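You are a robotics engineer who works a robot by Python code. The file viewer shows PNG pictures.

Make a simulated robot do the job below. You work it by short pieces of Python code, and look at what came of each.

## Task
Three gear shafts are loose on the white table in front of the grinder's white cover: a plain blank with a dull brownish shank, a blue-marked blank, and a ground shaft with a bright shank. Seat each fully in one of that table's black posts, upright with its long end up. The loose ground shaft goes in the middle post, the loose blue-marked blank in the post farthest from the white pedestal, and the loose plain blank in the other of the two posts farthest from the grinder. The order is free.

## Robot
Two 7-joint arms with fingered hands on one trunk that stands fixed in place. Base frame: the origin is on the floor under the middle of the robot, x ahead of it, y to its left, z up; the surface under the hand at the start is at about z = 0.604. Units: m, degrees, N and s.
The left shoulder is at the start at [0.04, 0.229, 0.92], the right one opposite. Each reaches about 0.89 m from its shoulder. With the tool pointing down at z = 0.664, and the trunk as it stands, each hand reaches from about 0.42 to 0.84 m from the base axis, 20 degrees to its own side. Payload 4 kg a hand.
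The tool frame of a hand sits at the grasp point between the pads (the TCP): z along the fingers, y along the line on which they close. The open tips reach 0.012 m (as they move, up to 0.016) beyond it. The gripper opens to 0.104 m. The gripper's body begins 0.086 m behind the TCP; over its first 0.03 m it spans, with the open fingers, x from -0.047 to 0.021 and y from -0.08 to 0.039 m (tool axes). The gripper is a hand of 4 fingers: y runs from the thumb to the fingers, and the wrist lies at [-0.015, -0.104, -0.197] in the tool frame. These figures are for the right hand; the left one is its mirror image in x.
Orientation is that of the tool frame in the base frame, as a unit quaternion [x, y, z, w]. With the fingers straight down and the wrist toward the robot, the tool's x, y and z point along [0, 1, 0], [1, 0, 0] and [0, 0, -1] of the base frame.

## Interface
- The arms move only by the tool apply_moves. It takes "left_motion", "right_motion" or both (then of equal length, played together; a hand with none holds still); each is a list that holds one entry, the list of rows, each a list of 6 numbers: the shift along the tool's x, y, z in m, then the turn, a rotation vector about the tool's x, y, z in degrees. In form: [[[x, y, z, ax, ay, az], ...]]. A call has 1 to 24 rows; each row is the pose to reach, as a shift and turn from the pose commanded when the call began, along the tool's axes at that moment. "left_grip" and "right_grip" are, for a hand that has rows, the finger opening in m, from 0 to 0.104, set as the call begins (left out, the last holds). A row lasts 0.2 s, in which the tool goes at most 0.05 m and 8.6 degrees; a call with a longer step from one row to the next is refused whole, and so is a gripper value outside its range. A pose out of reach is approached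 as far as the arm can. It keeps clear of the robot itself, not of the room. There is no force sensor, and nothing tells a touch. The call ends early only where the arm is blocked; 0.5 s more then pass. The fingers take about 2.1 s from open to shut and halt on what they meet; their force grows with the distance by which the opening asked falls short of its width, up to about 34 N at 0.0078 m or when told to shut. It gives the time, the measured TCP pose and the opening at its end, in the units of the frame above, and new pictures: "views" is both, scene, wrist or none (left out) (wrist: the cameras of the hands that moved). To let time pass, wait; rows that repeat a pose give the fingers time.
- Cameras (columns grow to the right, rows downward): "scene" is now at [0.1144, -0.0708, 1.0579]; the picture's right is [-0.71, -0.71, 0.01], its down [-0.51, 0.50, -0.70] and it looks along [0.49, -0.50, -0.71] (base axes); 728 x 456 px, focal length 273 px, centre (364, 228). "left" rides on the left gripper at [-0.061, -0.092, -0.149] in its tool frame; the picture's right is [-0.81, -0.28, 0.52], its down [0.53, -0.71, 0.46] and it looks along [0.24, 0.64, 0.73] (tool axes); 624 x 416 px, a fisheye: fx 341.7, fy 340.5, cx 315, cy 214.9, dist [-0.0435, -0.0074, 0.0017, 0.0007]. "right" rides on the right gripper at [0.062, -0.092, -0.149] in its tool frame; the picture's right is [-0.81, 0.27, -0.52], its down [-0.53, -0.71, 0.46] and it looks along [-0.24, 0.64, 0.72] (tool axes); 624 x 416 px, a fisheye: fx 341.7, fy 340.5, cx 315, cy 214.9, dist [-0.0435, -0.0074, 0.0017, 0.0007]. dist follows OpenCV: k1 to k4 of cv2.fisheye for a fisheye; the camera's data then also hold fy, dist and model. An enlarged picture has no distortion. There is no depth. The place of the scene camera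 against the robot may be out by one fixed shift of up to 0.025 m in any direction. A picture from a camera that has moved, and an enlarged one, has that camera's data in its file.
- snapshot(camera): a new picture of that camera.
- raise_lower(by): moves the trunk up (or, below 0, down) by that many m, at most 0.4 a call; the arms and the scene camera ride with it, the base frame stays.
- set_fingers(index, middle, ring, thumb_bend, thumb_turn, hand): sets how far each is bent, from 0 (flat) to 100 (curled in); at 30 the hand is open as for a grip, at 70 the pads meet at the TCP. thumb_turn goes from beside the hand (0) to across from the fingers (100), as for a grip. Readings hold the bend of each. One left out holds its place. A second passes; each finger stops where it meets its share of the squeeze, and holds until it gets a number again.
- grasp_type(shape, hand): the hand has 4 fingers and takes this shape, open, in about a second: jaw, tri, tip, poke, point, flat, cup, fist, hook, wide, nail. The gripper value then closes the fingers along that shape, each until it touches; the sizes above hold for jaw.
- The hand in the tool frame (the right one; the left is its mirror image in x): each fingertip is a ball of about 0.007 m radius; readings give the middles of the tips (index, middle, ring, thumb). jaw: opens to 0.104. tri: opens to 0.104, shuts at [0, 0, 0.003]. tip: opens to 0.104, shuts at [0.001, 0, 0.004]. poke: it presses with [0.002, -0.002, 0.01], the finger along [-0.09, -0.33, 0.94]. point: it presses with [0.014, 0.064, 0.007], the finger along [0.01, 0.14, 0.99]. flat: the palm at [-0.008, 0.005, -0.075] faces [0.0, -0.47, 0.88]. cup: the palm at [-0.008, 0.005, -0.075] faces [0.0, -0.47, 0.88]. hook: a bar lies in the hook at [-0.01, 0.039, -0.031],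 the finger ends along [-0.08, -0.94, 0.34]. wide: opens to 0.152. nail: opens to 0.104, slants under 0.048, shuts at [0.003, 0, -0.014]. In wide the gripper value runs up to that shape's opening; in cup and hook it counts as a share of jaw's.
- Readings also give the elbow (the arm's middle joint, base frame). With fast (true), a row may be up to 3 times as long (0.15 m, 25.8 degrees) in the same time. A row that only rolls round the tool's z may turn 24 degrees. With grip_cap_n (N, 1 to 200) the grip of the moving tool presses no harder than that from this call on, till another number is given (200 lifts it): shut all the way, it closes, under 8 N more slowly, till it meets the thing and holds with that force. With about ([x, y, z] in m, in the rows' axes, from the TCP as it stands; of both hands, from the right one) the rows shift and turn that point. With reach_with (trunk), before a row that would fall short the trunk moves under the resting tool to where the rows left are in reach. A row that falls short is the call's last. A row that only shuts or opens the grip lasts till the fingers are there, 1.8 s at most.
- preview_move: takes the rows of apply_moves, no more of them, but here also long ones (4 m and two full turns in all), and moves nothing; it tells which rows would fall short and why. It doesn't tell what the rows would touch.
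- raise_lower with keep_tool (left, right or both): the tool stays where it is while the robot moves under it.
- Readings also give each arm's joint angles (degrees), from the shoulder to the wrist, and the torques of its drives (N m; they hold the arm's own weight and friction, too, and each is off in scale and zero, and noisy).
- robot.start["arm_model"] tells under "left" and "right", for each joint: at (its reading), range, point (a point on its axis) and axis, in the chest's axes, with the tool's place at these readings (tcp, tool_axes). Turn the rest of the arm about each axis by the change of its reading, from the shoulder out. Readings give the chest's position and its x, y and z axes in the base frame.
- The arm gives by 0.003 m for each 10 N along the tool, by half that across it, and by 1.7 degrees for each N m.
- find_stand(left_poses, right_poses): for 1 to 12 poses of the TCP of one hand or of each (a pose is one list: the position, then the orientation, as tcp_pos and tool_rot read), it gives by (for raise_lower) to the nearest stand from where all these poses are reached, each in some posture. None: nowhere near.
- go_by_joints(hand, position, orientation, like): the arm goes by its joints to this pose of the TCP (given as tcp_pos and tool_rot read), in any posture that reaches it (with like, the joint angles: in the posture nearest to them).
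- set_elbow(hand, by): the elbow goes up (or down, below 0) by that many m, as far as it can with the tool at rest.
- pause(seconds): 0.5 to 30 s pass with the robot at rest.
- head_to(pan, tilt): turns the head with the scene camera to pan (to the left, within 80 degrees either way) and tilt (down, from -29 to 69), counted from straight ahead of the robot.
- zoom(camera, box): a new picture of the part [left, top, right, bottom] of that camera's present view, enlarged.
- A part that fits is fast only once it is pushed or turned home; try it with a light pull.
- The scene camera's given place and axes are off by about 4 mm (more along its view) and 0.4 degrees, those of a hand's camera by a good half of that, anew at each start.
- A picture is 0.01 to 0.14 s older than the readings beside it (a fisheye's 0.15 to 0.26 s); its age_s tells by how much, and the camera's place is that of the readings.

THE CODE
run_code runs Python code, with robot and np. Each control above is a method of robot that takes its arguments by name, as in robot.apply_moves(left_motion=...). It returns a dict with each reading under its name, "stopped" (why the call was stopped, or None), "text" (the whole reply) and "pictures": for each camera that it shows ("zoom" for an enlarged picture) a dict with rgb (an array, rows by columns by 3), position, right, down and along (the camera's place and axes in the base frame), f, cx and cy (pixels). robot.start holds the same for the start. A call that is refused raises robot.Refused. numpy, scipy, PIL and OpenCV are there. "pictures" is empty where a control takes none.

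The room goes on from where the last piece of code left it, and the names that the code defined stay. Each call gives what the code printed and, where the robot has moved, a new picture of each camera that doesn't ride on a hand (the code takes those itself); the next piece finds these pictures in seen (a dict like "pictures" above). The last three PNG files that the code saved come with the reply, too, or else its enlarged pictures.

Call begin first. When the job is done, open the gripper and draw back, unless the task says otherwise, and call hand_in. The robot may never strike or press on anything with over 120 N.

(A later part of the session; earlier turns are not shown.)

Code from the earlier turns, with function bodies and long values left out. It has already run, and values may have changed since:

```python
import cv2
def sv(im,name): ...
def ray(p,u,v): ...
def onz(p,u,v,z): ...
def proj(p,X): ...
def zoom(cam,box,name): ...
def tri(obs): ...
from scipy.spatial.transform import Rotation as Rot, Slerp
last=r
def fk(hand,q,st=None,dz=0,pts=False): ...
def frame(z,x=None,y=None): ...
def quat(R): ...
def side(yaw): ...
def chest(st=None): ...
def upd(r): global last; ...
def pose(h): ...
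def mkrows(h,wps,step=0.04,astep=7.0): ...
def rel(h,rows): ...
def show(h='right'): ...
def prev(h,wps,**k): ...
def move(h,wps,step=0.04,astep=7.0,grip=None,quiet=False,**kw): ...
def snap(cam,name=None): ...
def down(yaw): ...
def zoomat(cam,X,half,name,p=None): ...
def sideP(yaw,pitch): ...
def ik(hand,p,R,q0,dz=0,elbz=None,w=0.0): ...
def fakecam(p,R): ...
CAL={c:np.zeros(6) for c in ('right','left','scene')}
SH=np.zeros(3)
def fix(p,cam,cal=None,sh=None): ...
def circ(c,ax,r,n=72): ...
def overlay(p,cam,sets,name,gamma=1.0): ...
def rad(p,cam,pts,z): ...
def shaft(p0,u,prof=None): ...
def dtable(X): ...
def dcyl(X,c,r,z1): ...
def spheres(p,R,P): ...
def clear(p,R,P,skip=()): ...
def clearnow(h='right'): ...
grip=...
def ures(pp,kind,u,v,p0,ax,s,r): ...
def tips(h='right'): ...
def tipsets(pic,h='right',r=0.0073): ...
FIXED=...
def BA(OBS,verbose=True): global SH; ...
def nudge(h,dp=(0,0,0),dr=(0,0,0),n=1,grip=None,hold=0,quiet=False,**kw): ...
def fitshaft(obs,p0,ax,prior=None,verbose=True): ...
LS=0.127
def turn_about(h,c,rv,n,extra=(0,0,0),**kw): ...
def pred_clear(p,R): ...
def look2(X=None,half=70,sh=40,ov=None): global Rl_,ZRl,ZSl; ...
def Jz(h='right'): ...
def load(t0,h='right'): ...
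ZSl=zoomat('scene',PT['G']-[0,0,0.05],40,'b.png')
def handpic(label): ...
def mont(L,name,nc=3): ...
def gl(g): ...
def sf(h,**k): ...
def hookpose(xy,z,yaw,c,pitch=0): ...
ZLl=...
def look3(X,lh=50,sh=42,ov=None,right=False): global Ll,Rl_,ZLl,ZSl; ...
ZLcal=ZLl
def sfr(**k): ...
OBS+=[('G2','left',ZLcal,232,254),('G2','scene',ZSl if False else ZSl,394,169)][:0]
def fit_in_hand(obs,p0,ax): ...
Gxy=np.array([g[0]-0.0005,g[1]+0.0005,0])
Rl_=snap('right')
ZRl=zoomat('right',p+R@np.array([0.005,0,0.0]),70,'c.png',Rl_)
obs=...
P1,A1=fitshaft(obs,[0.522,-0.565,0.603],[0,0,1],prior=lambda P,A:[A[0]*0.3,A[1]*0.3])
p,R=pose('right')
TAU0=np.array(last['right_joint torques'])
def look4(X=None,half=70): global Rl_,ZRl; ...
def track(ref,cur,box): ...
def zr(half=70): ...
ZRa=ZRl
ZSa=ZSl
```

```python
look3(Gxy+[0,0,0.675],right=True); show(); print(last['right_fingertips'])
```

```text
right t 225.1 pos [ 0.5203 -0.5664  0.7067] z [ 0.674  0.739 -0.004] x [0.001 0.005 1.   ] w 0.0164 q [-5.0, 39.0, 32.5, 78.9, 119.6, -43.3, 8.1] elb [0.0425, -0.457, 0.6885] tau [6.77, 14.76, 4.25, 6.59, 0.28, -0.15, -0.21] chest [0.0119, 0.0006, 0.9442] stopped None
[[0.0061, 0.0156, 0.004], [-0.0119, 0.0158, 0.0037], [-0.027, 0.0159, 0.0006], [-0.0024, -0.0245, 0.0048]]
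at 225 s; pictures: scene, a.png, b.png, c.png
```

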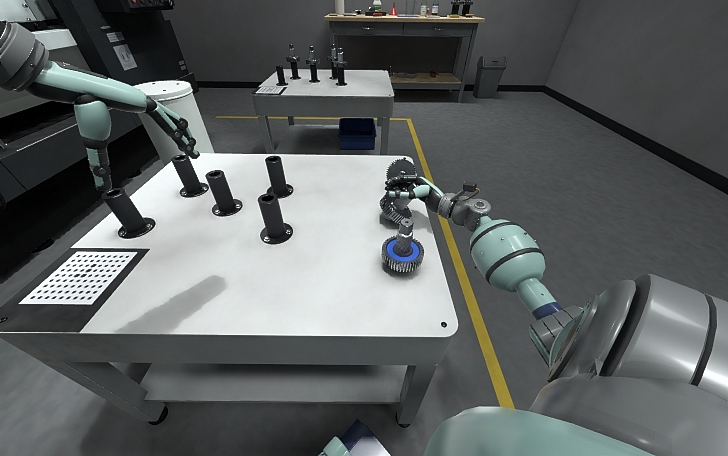

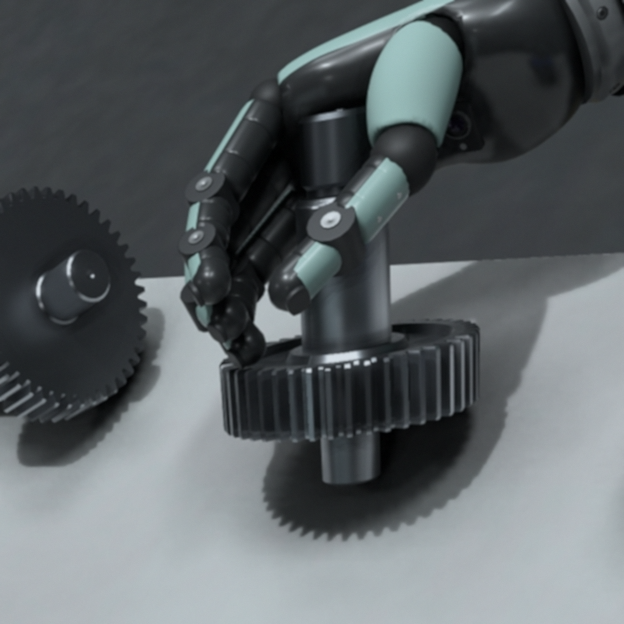

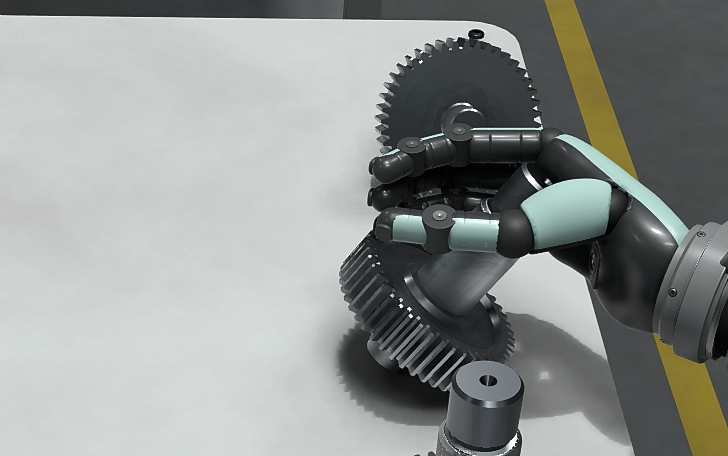

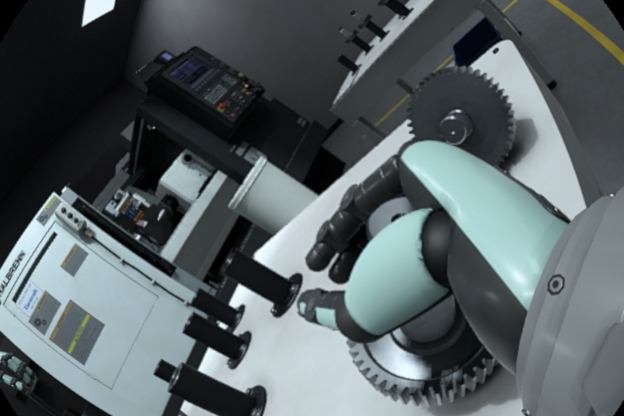

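```python
FIXED.append(('left',ZLcal,232,254,np.array([0.5242,-0.5617,0.7298])))
OBS+=[('Ps','left',ZLcal,97,287),('Ps','left',ZLl,93,275)]
PT=BA(OBS,verbose=False); print(CAL,SH); print({k:v.round(4).tolist() for k,v in PT.items()})
obs=[(Rl_,'right','pt',398,217,LS,0),(ZSl,'scene','circ',340,272,0.025,0.0465),(ZSl,'scene','circ',385,355,0.025,0.0465),(ZSl,'scene','circ',447,392,0.025,0.0465),(ZSl,'scene','circ',515,340,0.051,0.0465),
(ZSl,'scene','sil',425,266,0,0.0165),(ZSl,'scene','sil',500,280,0,0.0165),(ZSl,'scene','circ',367,345,0.001,0.011),
(ZLl,'left','sil',321,460,0,0.011),(ZLl,'left','sil',381,455,0,0.011),(ZLl,'left','sil',303,330,0,0.0165),(ZLl,'left','sil',390,290,0,0.0165),(ZLl,'left','circ',350,485,0.0005,0.0105),(ZLl,'left','circ',300,440,0.025,0.0465),
(Rl_,'right','circ',348,350,0.051,0.0465),(Rl_,'right','circ',430,409,0.051,0.0465)]
P0,A0=fit_in_hand(obs,[0.524,-0.561,0.609],[-0.3,-0.45,0.84])
overlay(ZSl,'scene',shaft(P0,A0),'a.png'); overlay(ZLl,'left',shaft(P0,A0),'b.png')
print('lowest short',circ(P0,A0,0.0105)[:,2].min(),'lowest gear',circ(P0+A0*0.025,A0,0.0465)[:,2].min())
```

```text
{'right': array([-0.00537346, -0.00276172,  0.00053458, -0.00615169, -0.00500051,
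       -0.00547013]), 'left': array([ 0.00054289, -0.00090457,  0.00323787,  0.000474  ,  0.00010349,
        0.00086756]), 'scene': array([-0.00029432, -0.00072835,  0.0009687 , -0.00090882, -0.00520024,
       -0.00751198])} [ 0.01495717 -0.00910797 -0.00108041]
{'B': [1.0489, -0.2257, 0.7167], 'Bl': [0.3848, -0.4623, 0.7298], 'C': [0.8589, -0.4211, 0.7167], 'D': [0.6828, -0.3057, 0.7167], 'G': [0.5263, -0.5631, 0.7298], 'M': [0.8842, -0.2599, 0.7169], 'Ps': [0.5788, -0.6993, 0.6659], 'hFL': [1.3262, -0.2926, 0.6028], 'hFR': [0.7262, -0.8992, 0.6029], 'hNR': [0.2234, -0.3987, 0.6027]}
p0 [ 0.5178 -0.5625  0.6096] axis [-0.368 -0.427  0.826] tilt 34.3 res [-0.9  1.4 -2.  -0.3 -0.6 -0.2 -0.1 -1.   0.3  0.2  1.1 -0.4 -0.4 -0.4
 -0.5  0.2 -0.1 -6.9]
in tool [-0.0971 -0.0048  0.0016] [ 0.824  0.019 -0.567] [[-0.0551, -0.0038, -0.0273], [-0.0353, -0.0034, -0.0409], [-0.0147, -0.0029, -0.0551], [0.0075, -0.0024, -0.0704]]
lowest short 0.6036764245448808 lowest gear 0.6040390250013857
at 225 s; pictures: a.png, b.png
```

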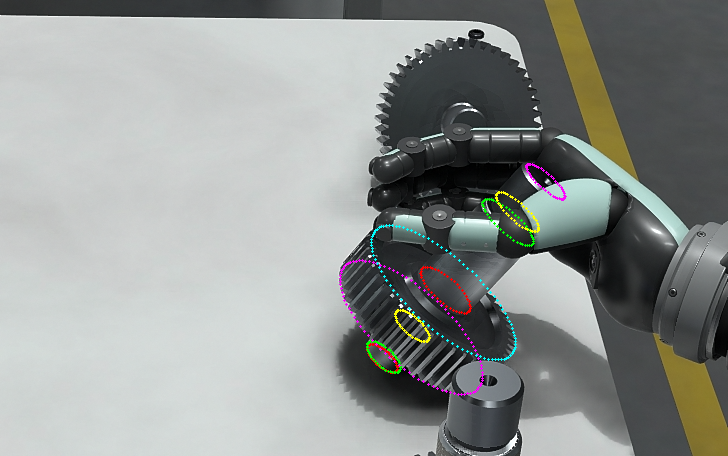

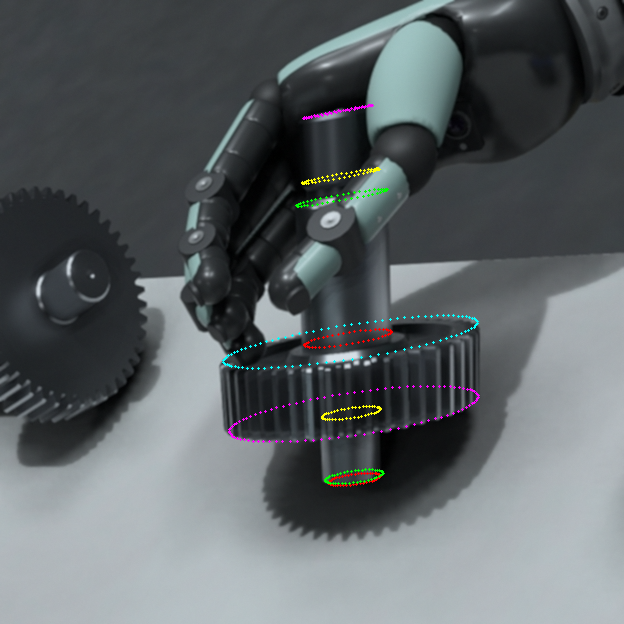

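```python
def right_up(P0,A0,frac,n=10,extra=(0,0,0.001)):
    cpts=circ(P0,A0,0.0098); cp=cpts[cpts[:,2].argmin()]; cp[2]=0.6035
    axr=np.cross(A0,[0,0,1]); ang=np.degrees(np.arccos(A0[2])); axr/=np.linalg.norm(axr)
    p,R=pose('right'); Q=Rot.from_rotvec(np.radians(axr*ang*frac)).as_matrix()
    pc=pred_clear(cp+Q@(p-cp),Q@R); print(pc,cp,ang)
    if min(v[0] for v in pc.values())>0.012:
        turn_about('right',cp,axr*ang*frac,n,extra=extra); clearnow()
        return cp+Q@(P0-cp),Q@A0
    return P0,A0
P1,A1=right_up(P0,A0,0.5,12)
look3(Gxy+[0,0,0.675],ov=shaft(P1,A1),right=True)
```

```text
{'table': (0.074, 'fore'), 'blue': (0.074, 'hand')} [ 0.51253701 -0.5687063   0.6035    ] 34.30448588120336
right t 227.9 pos [ 0.5416 -0.5418  0.6967] z [ 0.637  0.711 -0.297] x [0.193 0.226 0.955] w 0.0192 q [-11.1, 51.1, 22.8, 87.2, 106.8, -31.6, 21.7] elb [0.0263, -0.5023, 0.7369] tau [7.64, 16.71, 10.31, 4.96, 0.27, 0.58, -0.09] chest [0.0135, 0.0003, 0.9439] stopped None
clear {'table': (0.072, 'hand'), 'blue': (0.071, 'hand')}
at 229 s; pictures: scene, c.png, a.png, b.png
```

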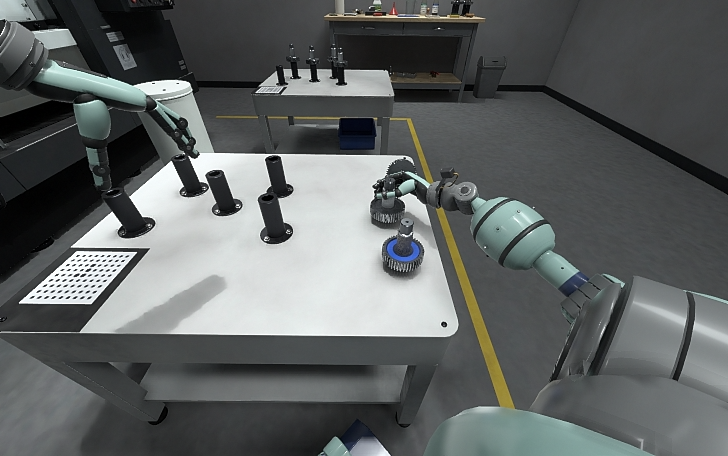

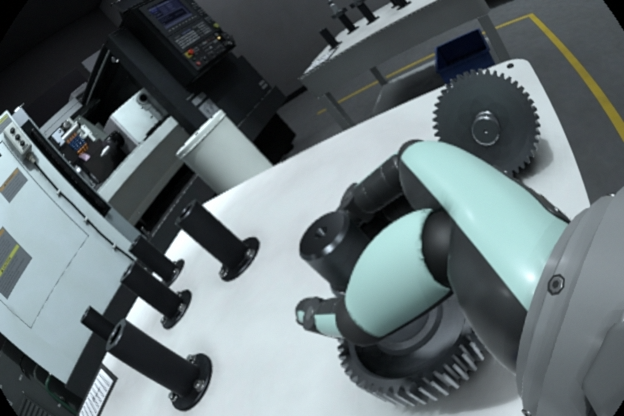

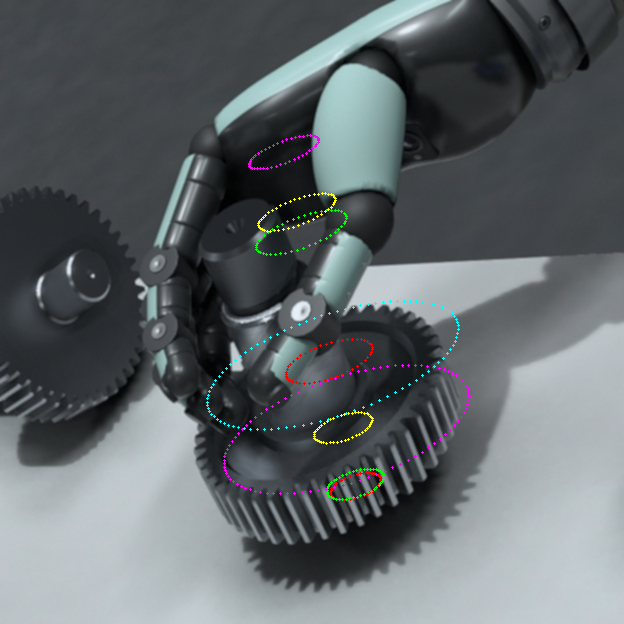

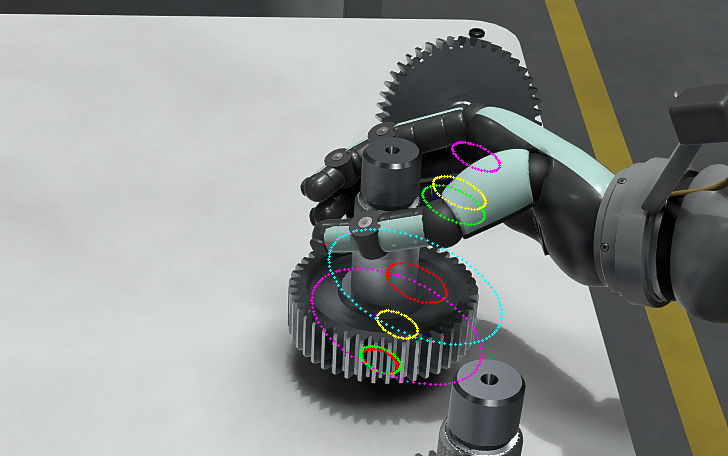

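```python
nudge('right',(0,0,0.003),n=2,quiet=True)
grip('right',0.085,2)
p,R=pose('right'); hG=np.array([0.669,0.743,0]); yG=np.array([0.743,-0.669,0])
move('right',[(p-0.012*hG+[0,0,0.012],R),(p-0.03*hG+[0,0,0.10],sideP(48,5))],step=0.012,astep=4)
sfr(middle=100)
look3(Gxy+[0,0,0.70],right=True); show()
```

```text
w 0.0863 [37.0, 37.0, 37.0, 36.0, 99.0] [[0.0057, 0.0496, 0.0046], [-0.0109, 0.0499, 0.0039], [-0.0279, 0.0493, 0.0002], [-0.0001, -0.0509, 0.0029]] None
right t 234.1 pos [ 0.5204 -0.5639  0.7989] z [ 0.669  0.738 -0.087] x [0.058 0.064 0.996] w 0.0863 q [-13.3, 51.5, 34.5, 91.0, 113.9, -35.7, 27.7] elb [0.0176, -0.5081, 0.7398] tau [6.84, 17.78, 10.22, 5.1, 0.45, 0.38, -0.06] chest [0.0129, 0.0004, 0.9451] stopped None
  err [ 0.0009  0.0025 -0.0012] 0.17
{'middle': 100} [37.0, 91.0, 37.0, 36.0, 99.0] [[0.0057, 0.0496, 0.0046], [-0.0086, -0.0198, -0.0386], [-0.0279, 0.0493, 0.0002], [-0.0001, -0.0509, 0.0029]] [6.25, 17.56, 9.93, 5.44, 0.4, 0.41, -0.07]
right t 236.5 pos [ 0.5204 -0.564   0.799 ] z [ 0.669  0.738 -0.087] x [0.058 0.064 0.996] w 0.0859 q [-13.3, 51.5, 34.5, 91.0, 113.9, -35.7, 27.7] elb [0.0176, -0.5081, 0.7398] tau [6.17, 17.58, 9.51, 4.96, 0.46, 0.42, -0.15] chest [0.0129, 0.0005, 0.9452] stopped None
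at 236 s; pictures: scene, a.png, b.png, c.png
```

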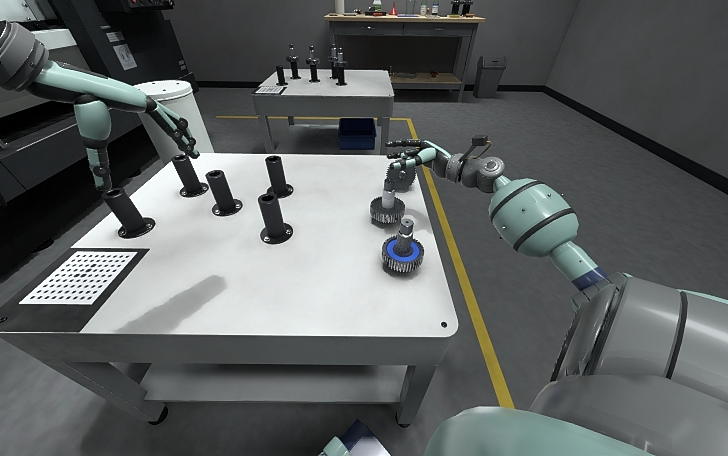

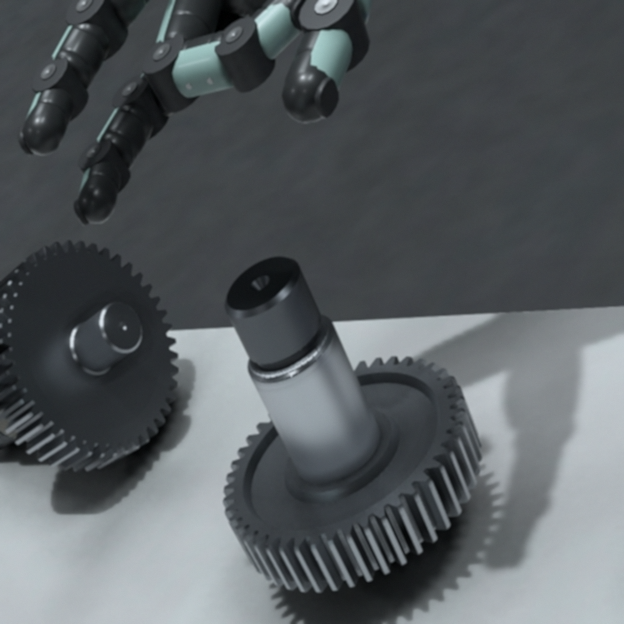

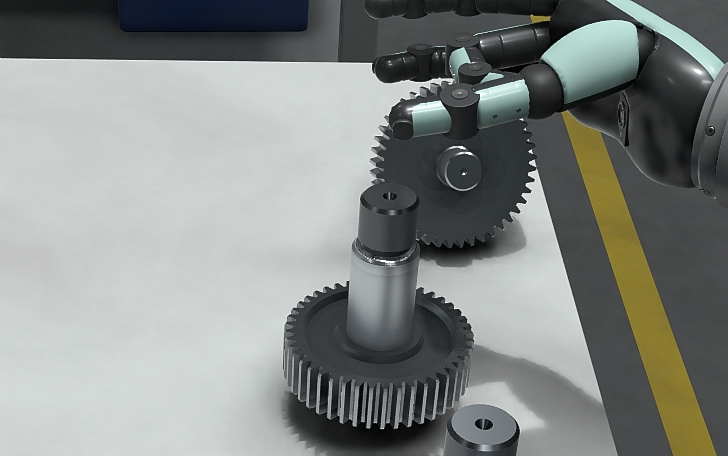

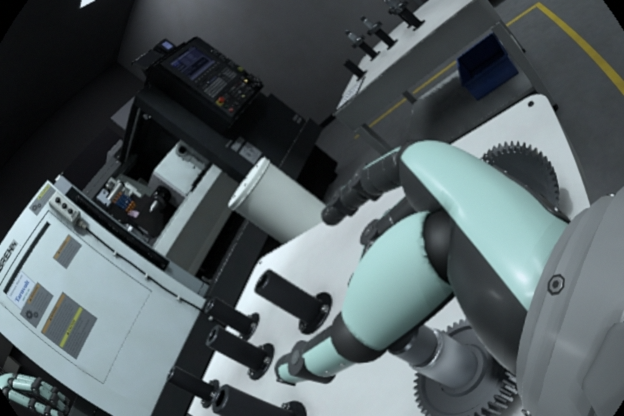

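```python
print(last['right_bend'],last['right_fingertips'])
p,R=pose('right')
for nm,a,b in [('PIP',(462,42),(162,55)),('DIP',(473,69),(233,34))]:
    X,res=tri([(fix(ZSl,'scene'),*a),(fix(ZLl,'left'),*b)]); print(nm,(R.T@(X-p)).round(4),res)
g,res=tri([(fix(ZSl,'scene'),389,196),(fix(ZLl,'left'),261,283)]); print(g,res,onz(fix(ZSl,'scene'),389,196,0.7298))
sfr(middle=100)
look3(p+[0,0,-0.02],lh=35,sh=38)
```

```text
[37.0, 95.0, 37.0, 36.0, 99.0] [[0.0057, 0.0496, 0.0046], [-0.0097, -0.0151, -0.048], [-0.0279, 0.0493, 0.0002], [-0.0001, -0.0509, 0.0029]]
PIP [-0.0045  0.0232 -0.0293] [0.0002 0.0002]
DIP [-0.0037 -0.0054 -0.0299] [0.0003 0.0003]
[ 0.5201 -0.5611  0.7318] [0.0002 0.0002] [ 0.52246494 -0.56407176  0.7298    ]
{'middle': 100} [37.0, 100.0, 37.0, 36.0, 99.0] [[0.0057, 0.0496, 0.0046], [-0.0087, -0.0072, -0.0561], [-0.0279, 0.0493, 0.0002], [-0.0001, -0.0509, 0.0029]] [6.32, 17.67, 10.04, 5.38, 0.42, 0.37, -0.13]
at 239 s; pictures: scene, a.png, b.png
```

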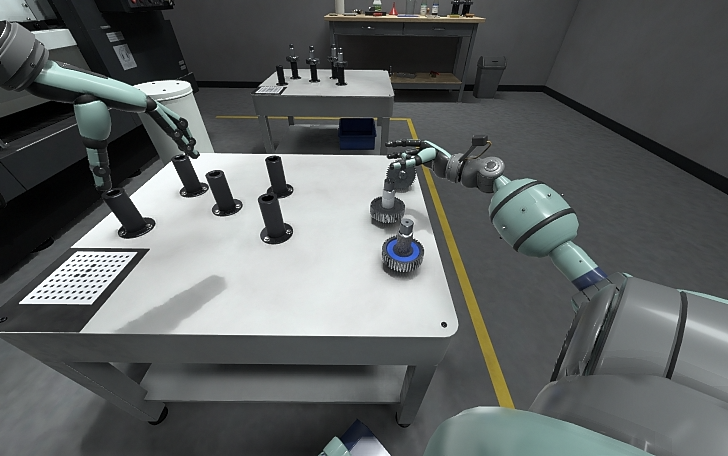

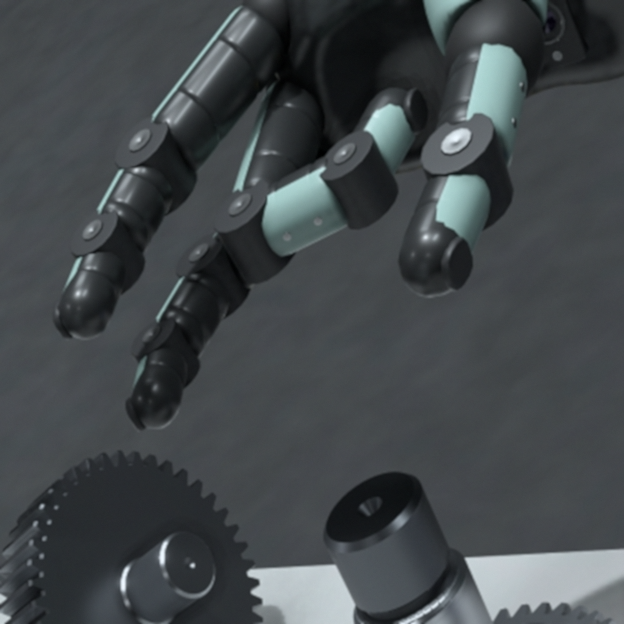

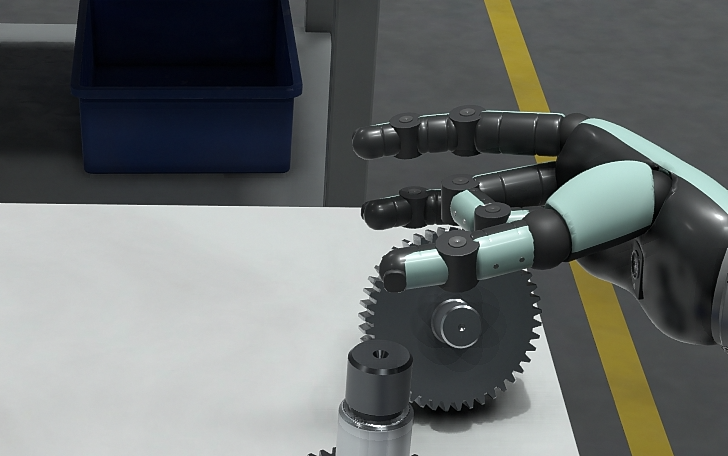

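```python
Gxy=np.array([0.5218,-0.5635,0])
move('right',[hookpose(Gxy,0.75,48,(0.0,-0.001),5)],step=0.015,quiet=True)
move('right',[hookpose(Gxy,0.696,48,(0.0,-0.001),5)],step=0.01); clearnow()
p,R=pose('right'); c=R.T@(Gxy+[0,0,p[2]]-p); print(c)
nudge('right',(c[1]-0.0)*yG+(c[2]+0.0105)*hG+[0,0,0.692-p[2]],n=5,hold=1); clearnow()
sfr(index=55,ring=55,thumb_bend=52)
look4(); overlay(ZSl,'scene',shaft([*Gxy[:2],0.603],[0,0,1]),'b.png')
p,R=pose('right'); print(R.T@(Gxy+[0,0,p[2]]-p))
```

```text
right t 241.2 pos [ 0.5222 -0.5623  0.6968] z [ 0.669  0.738 -0.087] x [0.058 0.064 0.996] w 0.0858 q [-6.7, 41.2, 30.6, 80.1, 117.1, -41.2, 9.4] elb [0.0402, -0.4677, 0.6964] tau [6.69, 16.37, 7.96, 6.93, 0.53, 0.22, -0.09] chest [0.0129, 0.0004, 0.9455] stopped None
  err [-0.0003  0.0005  0.0009] 0.17
clear {'table': (0.046, 'hand'), 'blue': (0.077, 'hand')}
[-0.00010041  0.00050904 -0.0011536 ]
right t 242.7 pos [ 0.5291 -0.5576  0.6921] z [ 0.669  0.738 -0.087] x [0.058 0.064 0.996] w 0.0858 q [-5.7, 40.6, 29.5, 79.9, 116.5, -40.5, 9.2] elb [0.0428, -0.4653, 0.6896] tau [6.51, 16.93, 7.52, 7.11, 0.52, 0.2, -0.04] chest [0.0129, 0.0005, 0.9455] stopped None
clear {'table': (0.039, 'hand'), 'blue': (0.07, 'hand')}
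{'index': 55, 'ring': 55, 'thumb_bend': 52} [55.0, 100.0, 55.0, 51.0, 99.0] [[0.0062, 0.0263, 0.0033], [-0.0087, -0.0072, -0.0561], [-0.027, 0.0275, -0.0002], [0.0032, -0.0323, 0.0028]] [7.32, 16.15, 7.72, 6.81, 0.56, 0.17, -0.13]
right t 244.7 pos [ 0.529  -0.5578  0.6921] z [ 0.669  0.738 -0.087] x [0.058 0.064 0.996] w 0.0439 q [-5.8, 40.6, 29.5, 79.9, 116.5, -40.5, 9.2] elb [0.0428, -0.4653, 0.6896] tau [6.98, 16.45, 7.46, 6.89, 0.57, 0.18, -0.09] chest [0.0129, 0.0005, 0.9455] stopped None
[[0.0062, 0.0263, 0.0033], [-0.0087, -0.0072, -0.0561], [-0.027, 0.0275, -0.0002], [0.0032, -0.0323, 0.0028]]
[-0.00078428 -0.00151051 -0.00902404]
at 245 s; pictures: scene, a.png, c.png, b.png
```

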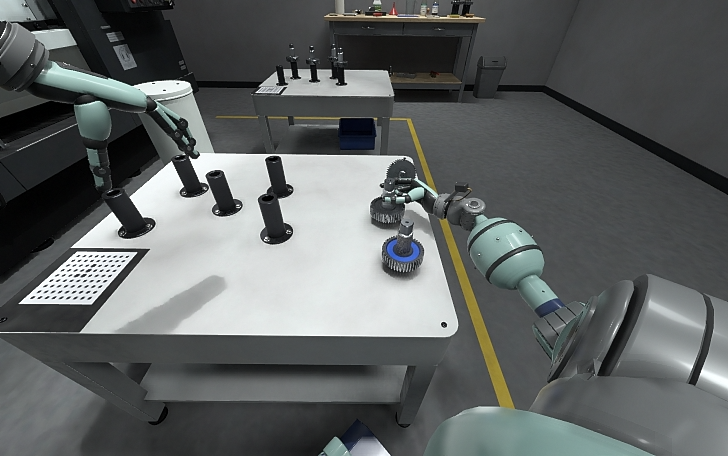

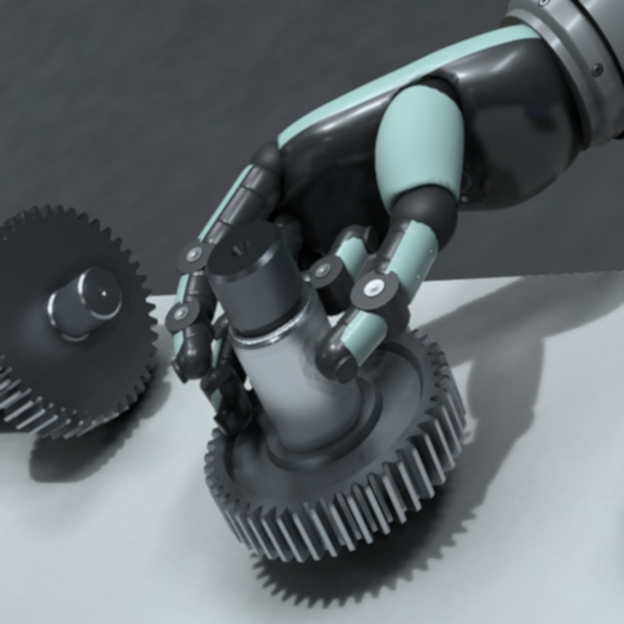

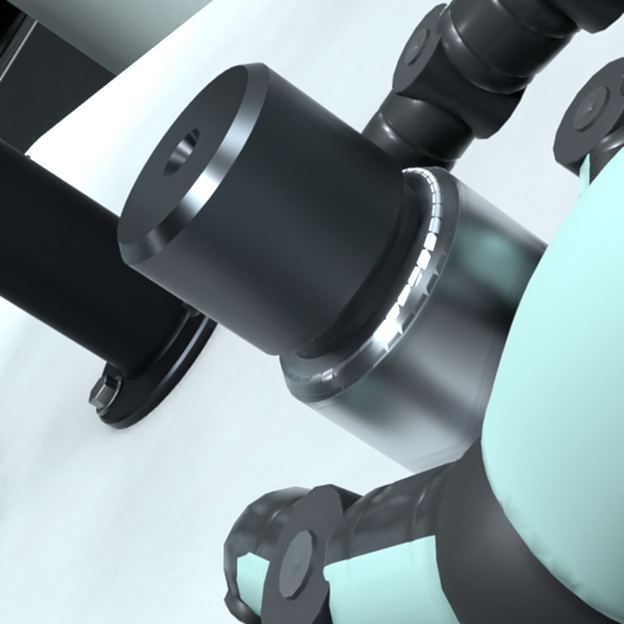

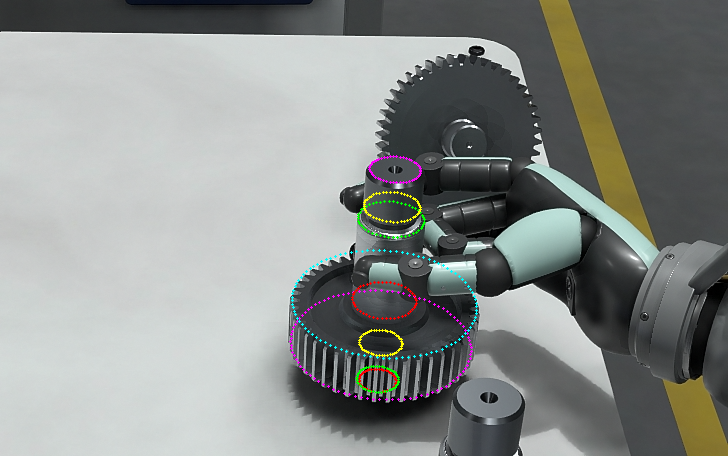

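```python
nudge('right',-0.001*yG+0.003*hG+[0,0,-0.001],n=2,hold=1)
TAU0=np.array(last['right_joint torques'])
sfr(index=78,ring=78,thumb_bend=76)
upd(robot.pause(seconds=1.0)); print(last['right_bend'],last['right_fingertips'])
look4(); overlay(ZSl,'scene',shaft([*Gxy[:2],0.603],[0,0,1]),'b.png')
```

```text
right t 245.4 pos [ 0.5301 -0.5552  0.6921] z [ 0.669  0.738 -0.087] x [0.058 0.064 0.996] w 0.0439 q [-5.7, 40.4, 29.2, 80.2, 116.2, -40.2, 9.4] elb [0.0388, -0.4629, 0.6907] tau [7.77, 16.01, 7.3, 6.96, 0.52, 0.26, -0.06] chest [0.0129, 0.0005, 0.9455] stopped None
{'index': 78, 'ring': 78, 'thumb_bend': 76} [69.0, 100.0, 64.0, 67.0, 100.0] [[0.0051, 0.0125, 0.002], [-0.0074, -0.0049, -0.0587], [-0.0309, 0.0162, -0.0013], [0.003, -0.015, 0.004]] [4.71, 15.2, 6.39, 5.77, 0.23, -0.04, 0.13]
[69.0, 100.0, 64.0, 67.0, 100.0] [[0.0051, 0.0125, 0.002], [-0.0098, -0.0071, -0.0577], [-0.0309, 0.0162, -0.0013], [0.003, -0.015, 0.004]]
right t 248.7 pos [ 0.5299 -0.5544  0.6929] z [ 0.669  0.738 -0.089] x [0.048 0.076 0.996] w 0.0131 q [-5.2, 40.1, 29.4, 80.0, 116.4, -40.5, 8.2] elb [0.0476, -0.4631, 0.6899] tau [4.92, 14.92, 6.12, 5.91, 0.44, -0.17, 0.17] chest [0.013, 0.0006, 0.9455] stopped None
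[[0.0051, 0.0125, 0.002], [-0.0085, -0.0076, -0.0583], [-0.0309, 0.0162, -0.0013], [0.0029, -0.0159, 0.0038]]
at 249 s; pictures: scene, a.png, c.png, b.png
```

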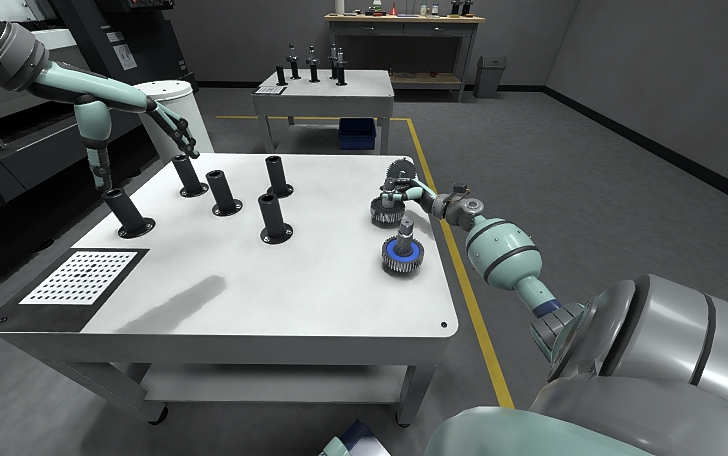

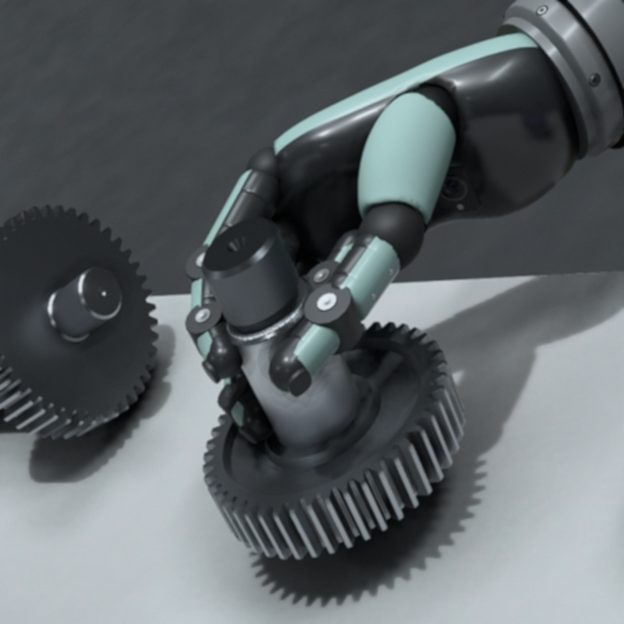

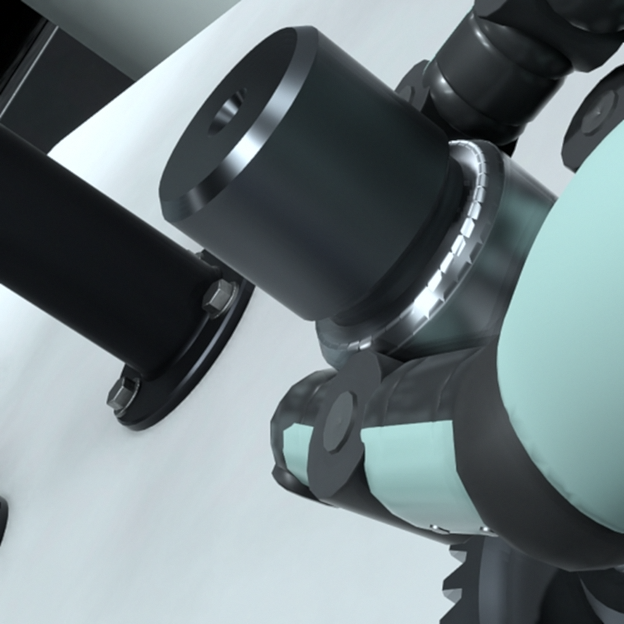

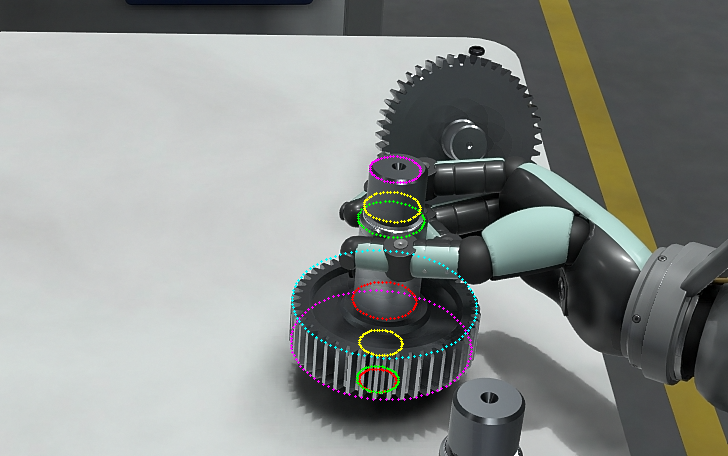

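```python
def steplift(n,d=0.003,box=None,sbox=None):
    for i in range(n):
        nudge('right',(0,0,d),n=2,hold=1,quiet=True); upd(robot.pause(seconds=0.5)); load(TAU0)
        Z=zr(); S=zoomat('scene',Gxy+[0,0,0.685],42,'t.png')
        print('   ',last['right_tcp_pos'],last['right_bend'],'hand px',track(ZRa,Z,box),'scene px',track(ZSa,S,sbox))
ZRa=ZRl; ZSa=ZSl
steplift(5,box=(195,70,265,150),sbox=(300,345,400,402))
look4()
```

```text
dtau [-0.44  0.88  0.96  0.82  0.54 -0.33  0.39] Jz [0.478 0.324 0.335 0.358 0.167 0.045 0.036] Fz 1.3
    [0.5317, -0.5544, 0.6929] [69.0, 100.0, 64.0, 67.0, 100.0] hand px (-3, -7, 1.0) scene px (-1, -1, 0.98)
dtau [ 1.82  1.96  2.87  2.9   1.18 -0.24  0.55] Jz [0.477 0.323 0.336 0.357 0.167 0.046 0.036] Fz 6.1
    [0.5312, -0.5544, 0.6932] [69.0, 100.0, 64.0, 67.0, 100.0] hand px (-6, -2, 1.0) scene px (-1, 0, 0.94)
dtau [7.87 5.79 8.04 6.71 2.41 0.45 0.64] Jz [0.477 0.321 0.339 0.355 0.165 0.048 0.036] Fz 18.5
    [0.5295, -0.5531, 0.6956] [69.0, 100.0, 65.0, 67.0, 100.0] hand px (20, -12, 0.84) scene px (-3, 0, 0.87)
dtau [7.81 5.41 7.94 6.33 2.37 0.48 0.64] Jz [0.476 0.322 0.342 0.354 0.165 0.05  0.036] Fz 18.0
    [0.5309, -0.5544, 0.7001] [69.0, 100.0, 66.0, 67.0, 100.0] hand px (25, 1, 0.84) scene px (-1, -8, 0.89)
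dtau [-3.17 -0.41 -1.61 -0.76 -0.3  -0.42  0.11] Jz [0.477 0.324 0.353 0.344 0.163 0.059 0.036] Fz -4.2
    [0.5294, -0.5554, 0.7109] [70.0, 100.0, 67.0, 68.0, 100.0] hand px (125, 76, 0.89) scene px (4, 4, 0.72)
right t 256.6 pos [ 0.5294 -0.5554  0.7109] z [ 0.666  0.74  -0.096] x [0.058 0.077 0.995] w 0.0076 q [-6.7, 42.4, 29.6, 82.6, 115.4, -39.3, 12.5] elb [0.0377, -0.474, 0.6994] tau [4.87, 15.57, 5.82, 5.65, 0.3, -0.2, 0.01] chest [0.014, 0.0002, 0.946] stopped None
[[0.0061, 0.0107, -0.0002], [-0.0085, -0.0096, -0.0591], [-0.03, 0.0128, -0.0024], [0.0019, -0.0125, 0.0043]]
at 257 s; pictures: scene, a.png, b.png, c.png
```

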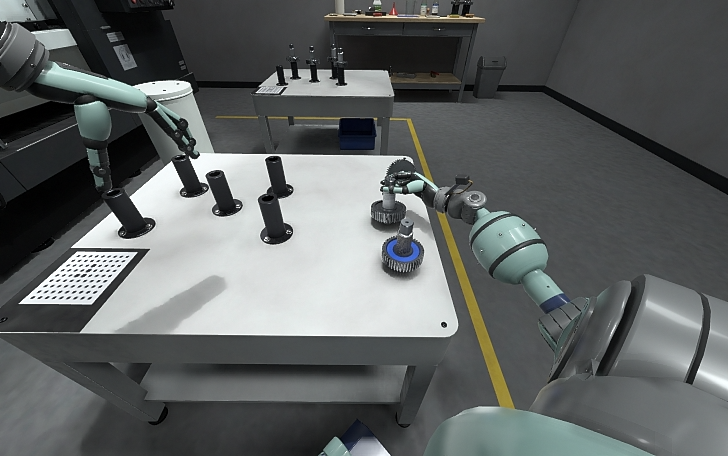

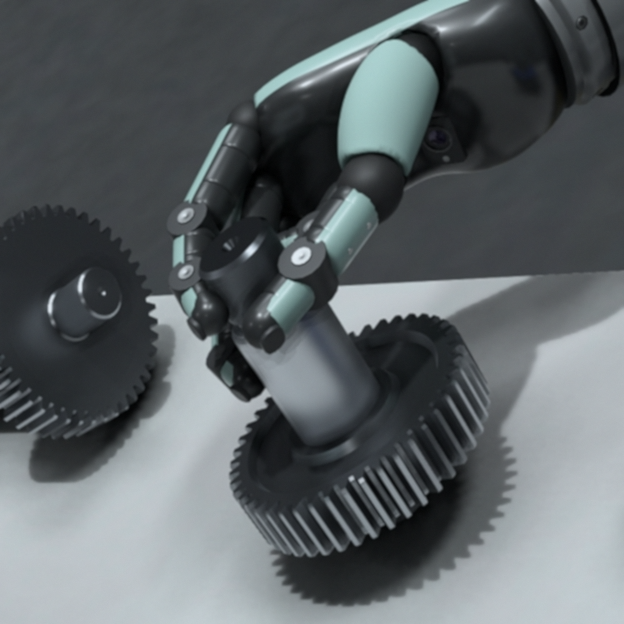

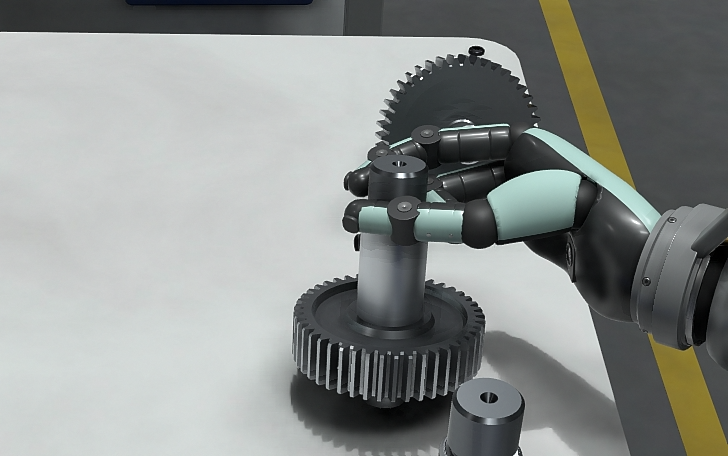

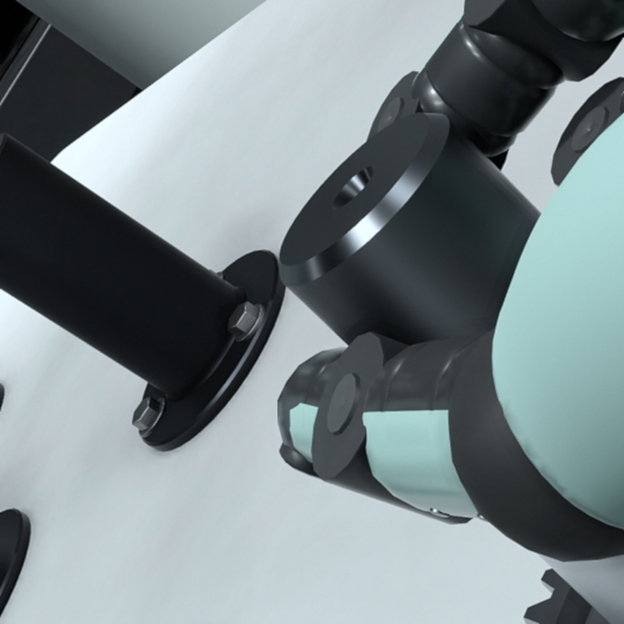

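```python
sfr(index=60,ring=58,thumb_bend=58)
sfr(index=50,ring=50,thumb_bend=48)
nudge('right',-0.006*hG,n=2,hold=1)
look4()
```

```text
{'index': 60, 'ring': 58, 'thumb_bend': 58} [61.0, 100.0, 57.0, 50.0, 100.0] [[0.0057, 0.0213, 0.0017], [-0.008, -0.0079, -0.0585], [-0.0299, 0.0265, -0.0011], [0.0009, -0.0321, 0.001]] [6.89, 16.19, 8.38, 6.5, 0.42, 0.54, 0.0]
{'index': 50, 'ring': 50, 'thumb_bend': 48} [50.0, 100.0, 50.0, 47.0, 100.0] [[0.0064, 0.0335, 0.0045], [-0.0092, -0.0078, -0.0575], [-0.0266, 0.0335, -0.0006], [-0.0006, -0.0364, 0.0019]] [7.23, 16.53, 7.82, 6.52, 0.53, 0.24, -0.14]
right t 261.5 pos [ 0.5269 -0.5574  0.7055] z [ 0.665  0.742 -0.089] x [0.061 0.064 0.996] w 0.0551 q [-7.0, 41.8, 30.3, 81.9, 116.0, -40.3, 11.8] elb [0.0357, -0.4689, 0.6993] tau [6.79, 17.27, 8.3, 6.37, 0.49, 0.45, -0.06] chest [0.0141, 0.0002, 0.946] stopped None
right t 262.0 pos [ 0.5265 -0.5576  0.7055] z [ 0.663  0.744 -0.087] x [0.06  0.064 0.996] w 0.0536 q [-7.0, 41.8, 30.4, 81.9, 116.0, -40.4, 11.8] elb [0.0357, -0.4689, 0.6993] tau [7.04, 17.38, 8.3, 6.33, 0.49, 0.38, -0.07] chest [0.014, 0.0002, 0.946] stopped None
[[0.0064, 0.0335, 0.0045], [-0.0092, -0.0078, -0.0575], [-0.0266, 0.0335, -0.0006], [-0.002, -0.0347, 0.004]]
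at 262 s; pictures: scene, a.png, b.png, c.png
```

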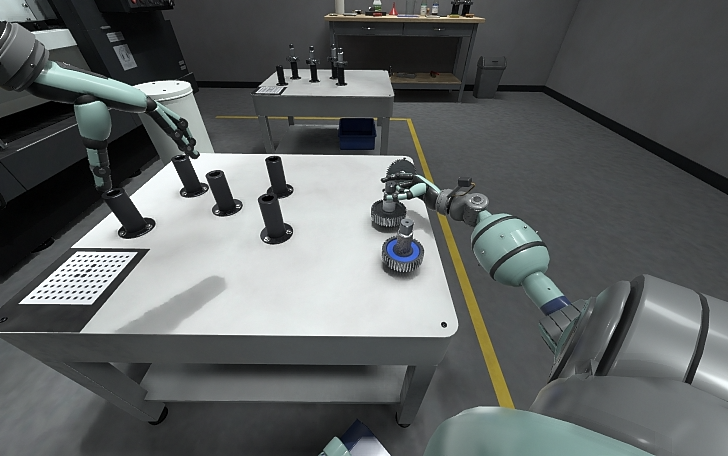

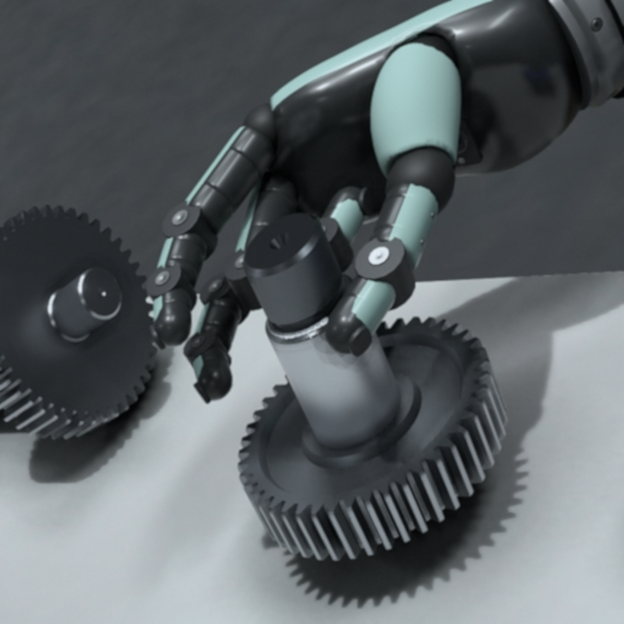

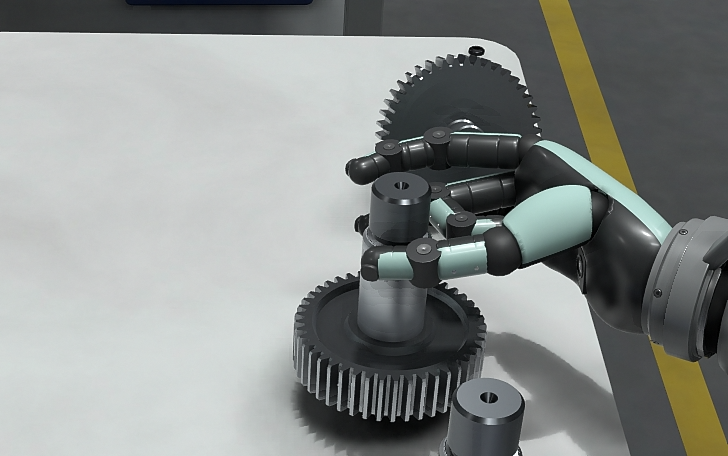

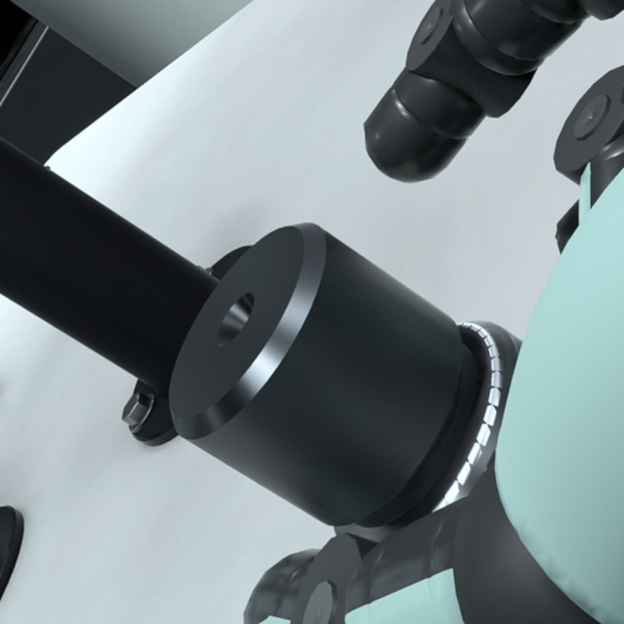

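```python
print(onz(fix(ZSl,'scene'),401,186,0.7298),tri([(fix(ZSl,'scene'),401,186),(fix(ZRl,'right'),236,320)]))
nudge('right',-0.015*yG-0.003*hG,n=5,hold=1)
look4()
```

```text
[ 0.51047119 -0.55526066  0.7298    ] (array([ 0.5084, -0.5527,  0.7311]), array([0.0006, 0.0006]))
right t 263.5 pos [ 0.5128 -0.5512  0.7049] z [ 0.666  0.741 -0.088] x [0.062 0.063 0.996] w 0.0514 q [-10.4, 40.8, 32.1, 85.5, 115.6, -39.5, 13.0] elb [0.0198, -0.4662, 0.6951] tau [6.28, 15.96, 8.4, 6.63, 0.63, 0.18, -0.13] chest [0.0142, -0.0, 0.946] stopped None
right t 264.0 pos [ 0.5128 -0.5511  0.7049] z [ 0.666  0.741 -0.088] x [0.062 0.063 0.996] w 0.0514 q [-10.3, 40.8, 32.1, 85.4, 115.6, -39.6, 12.9] elb [0.0198, -0.4662, 0.6951] tau [6.43, 16.53, 7.95, 6.19, 0.55, 0.25, -0.11] chest [0.0141, 0.0001, 0.946] stopped None
[[0.0064, 0.0335, 0.0045], [-0.0092, -0.0078, -0.0575], [-0.0266, 0.0335, -0.0006], [-0.0018, -0.0336, 0.0019]]
at 264 s; pictures: scene, a.png, b.png, c.png
```

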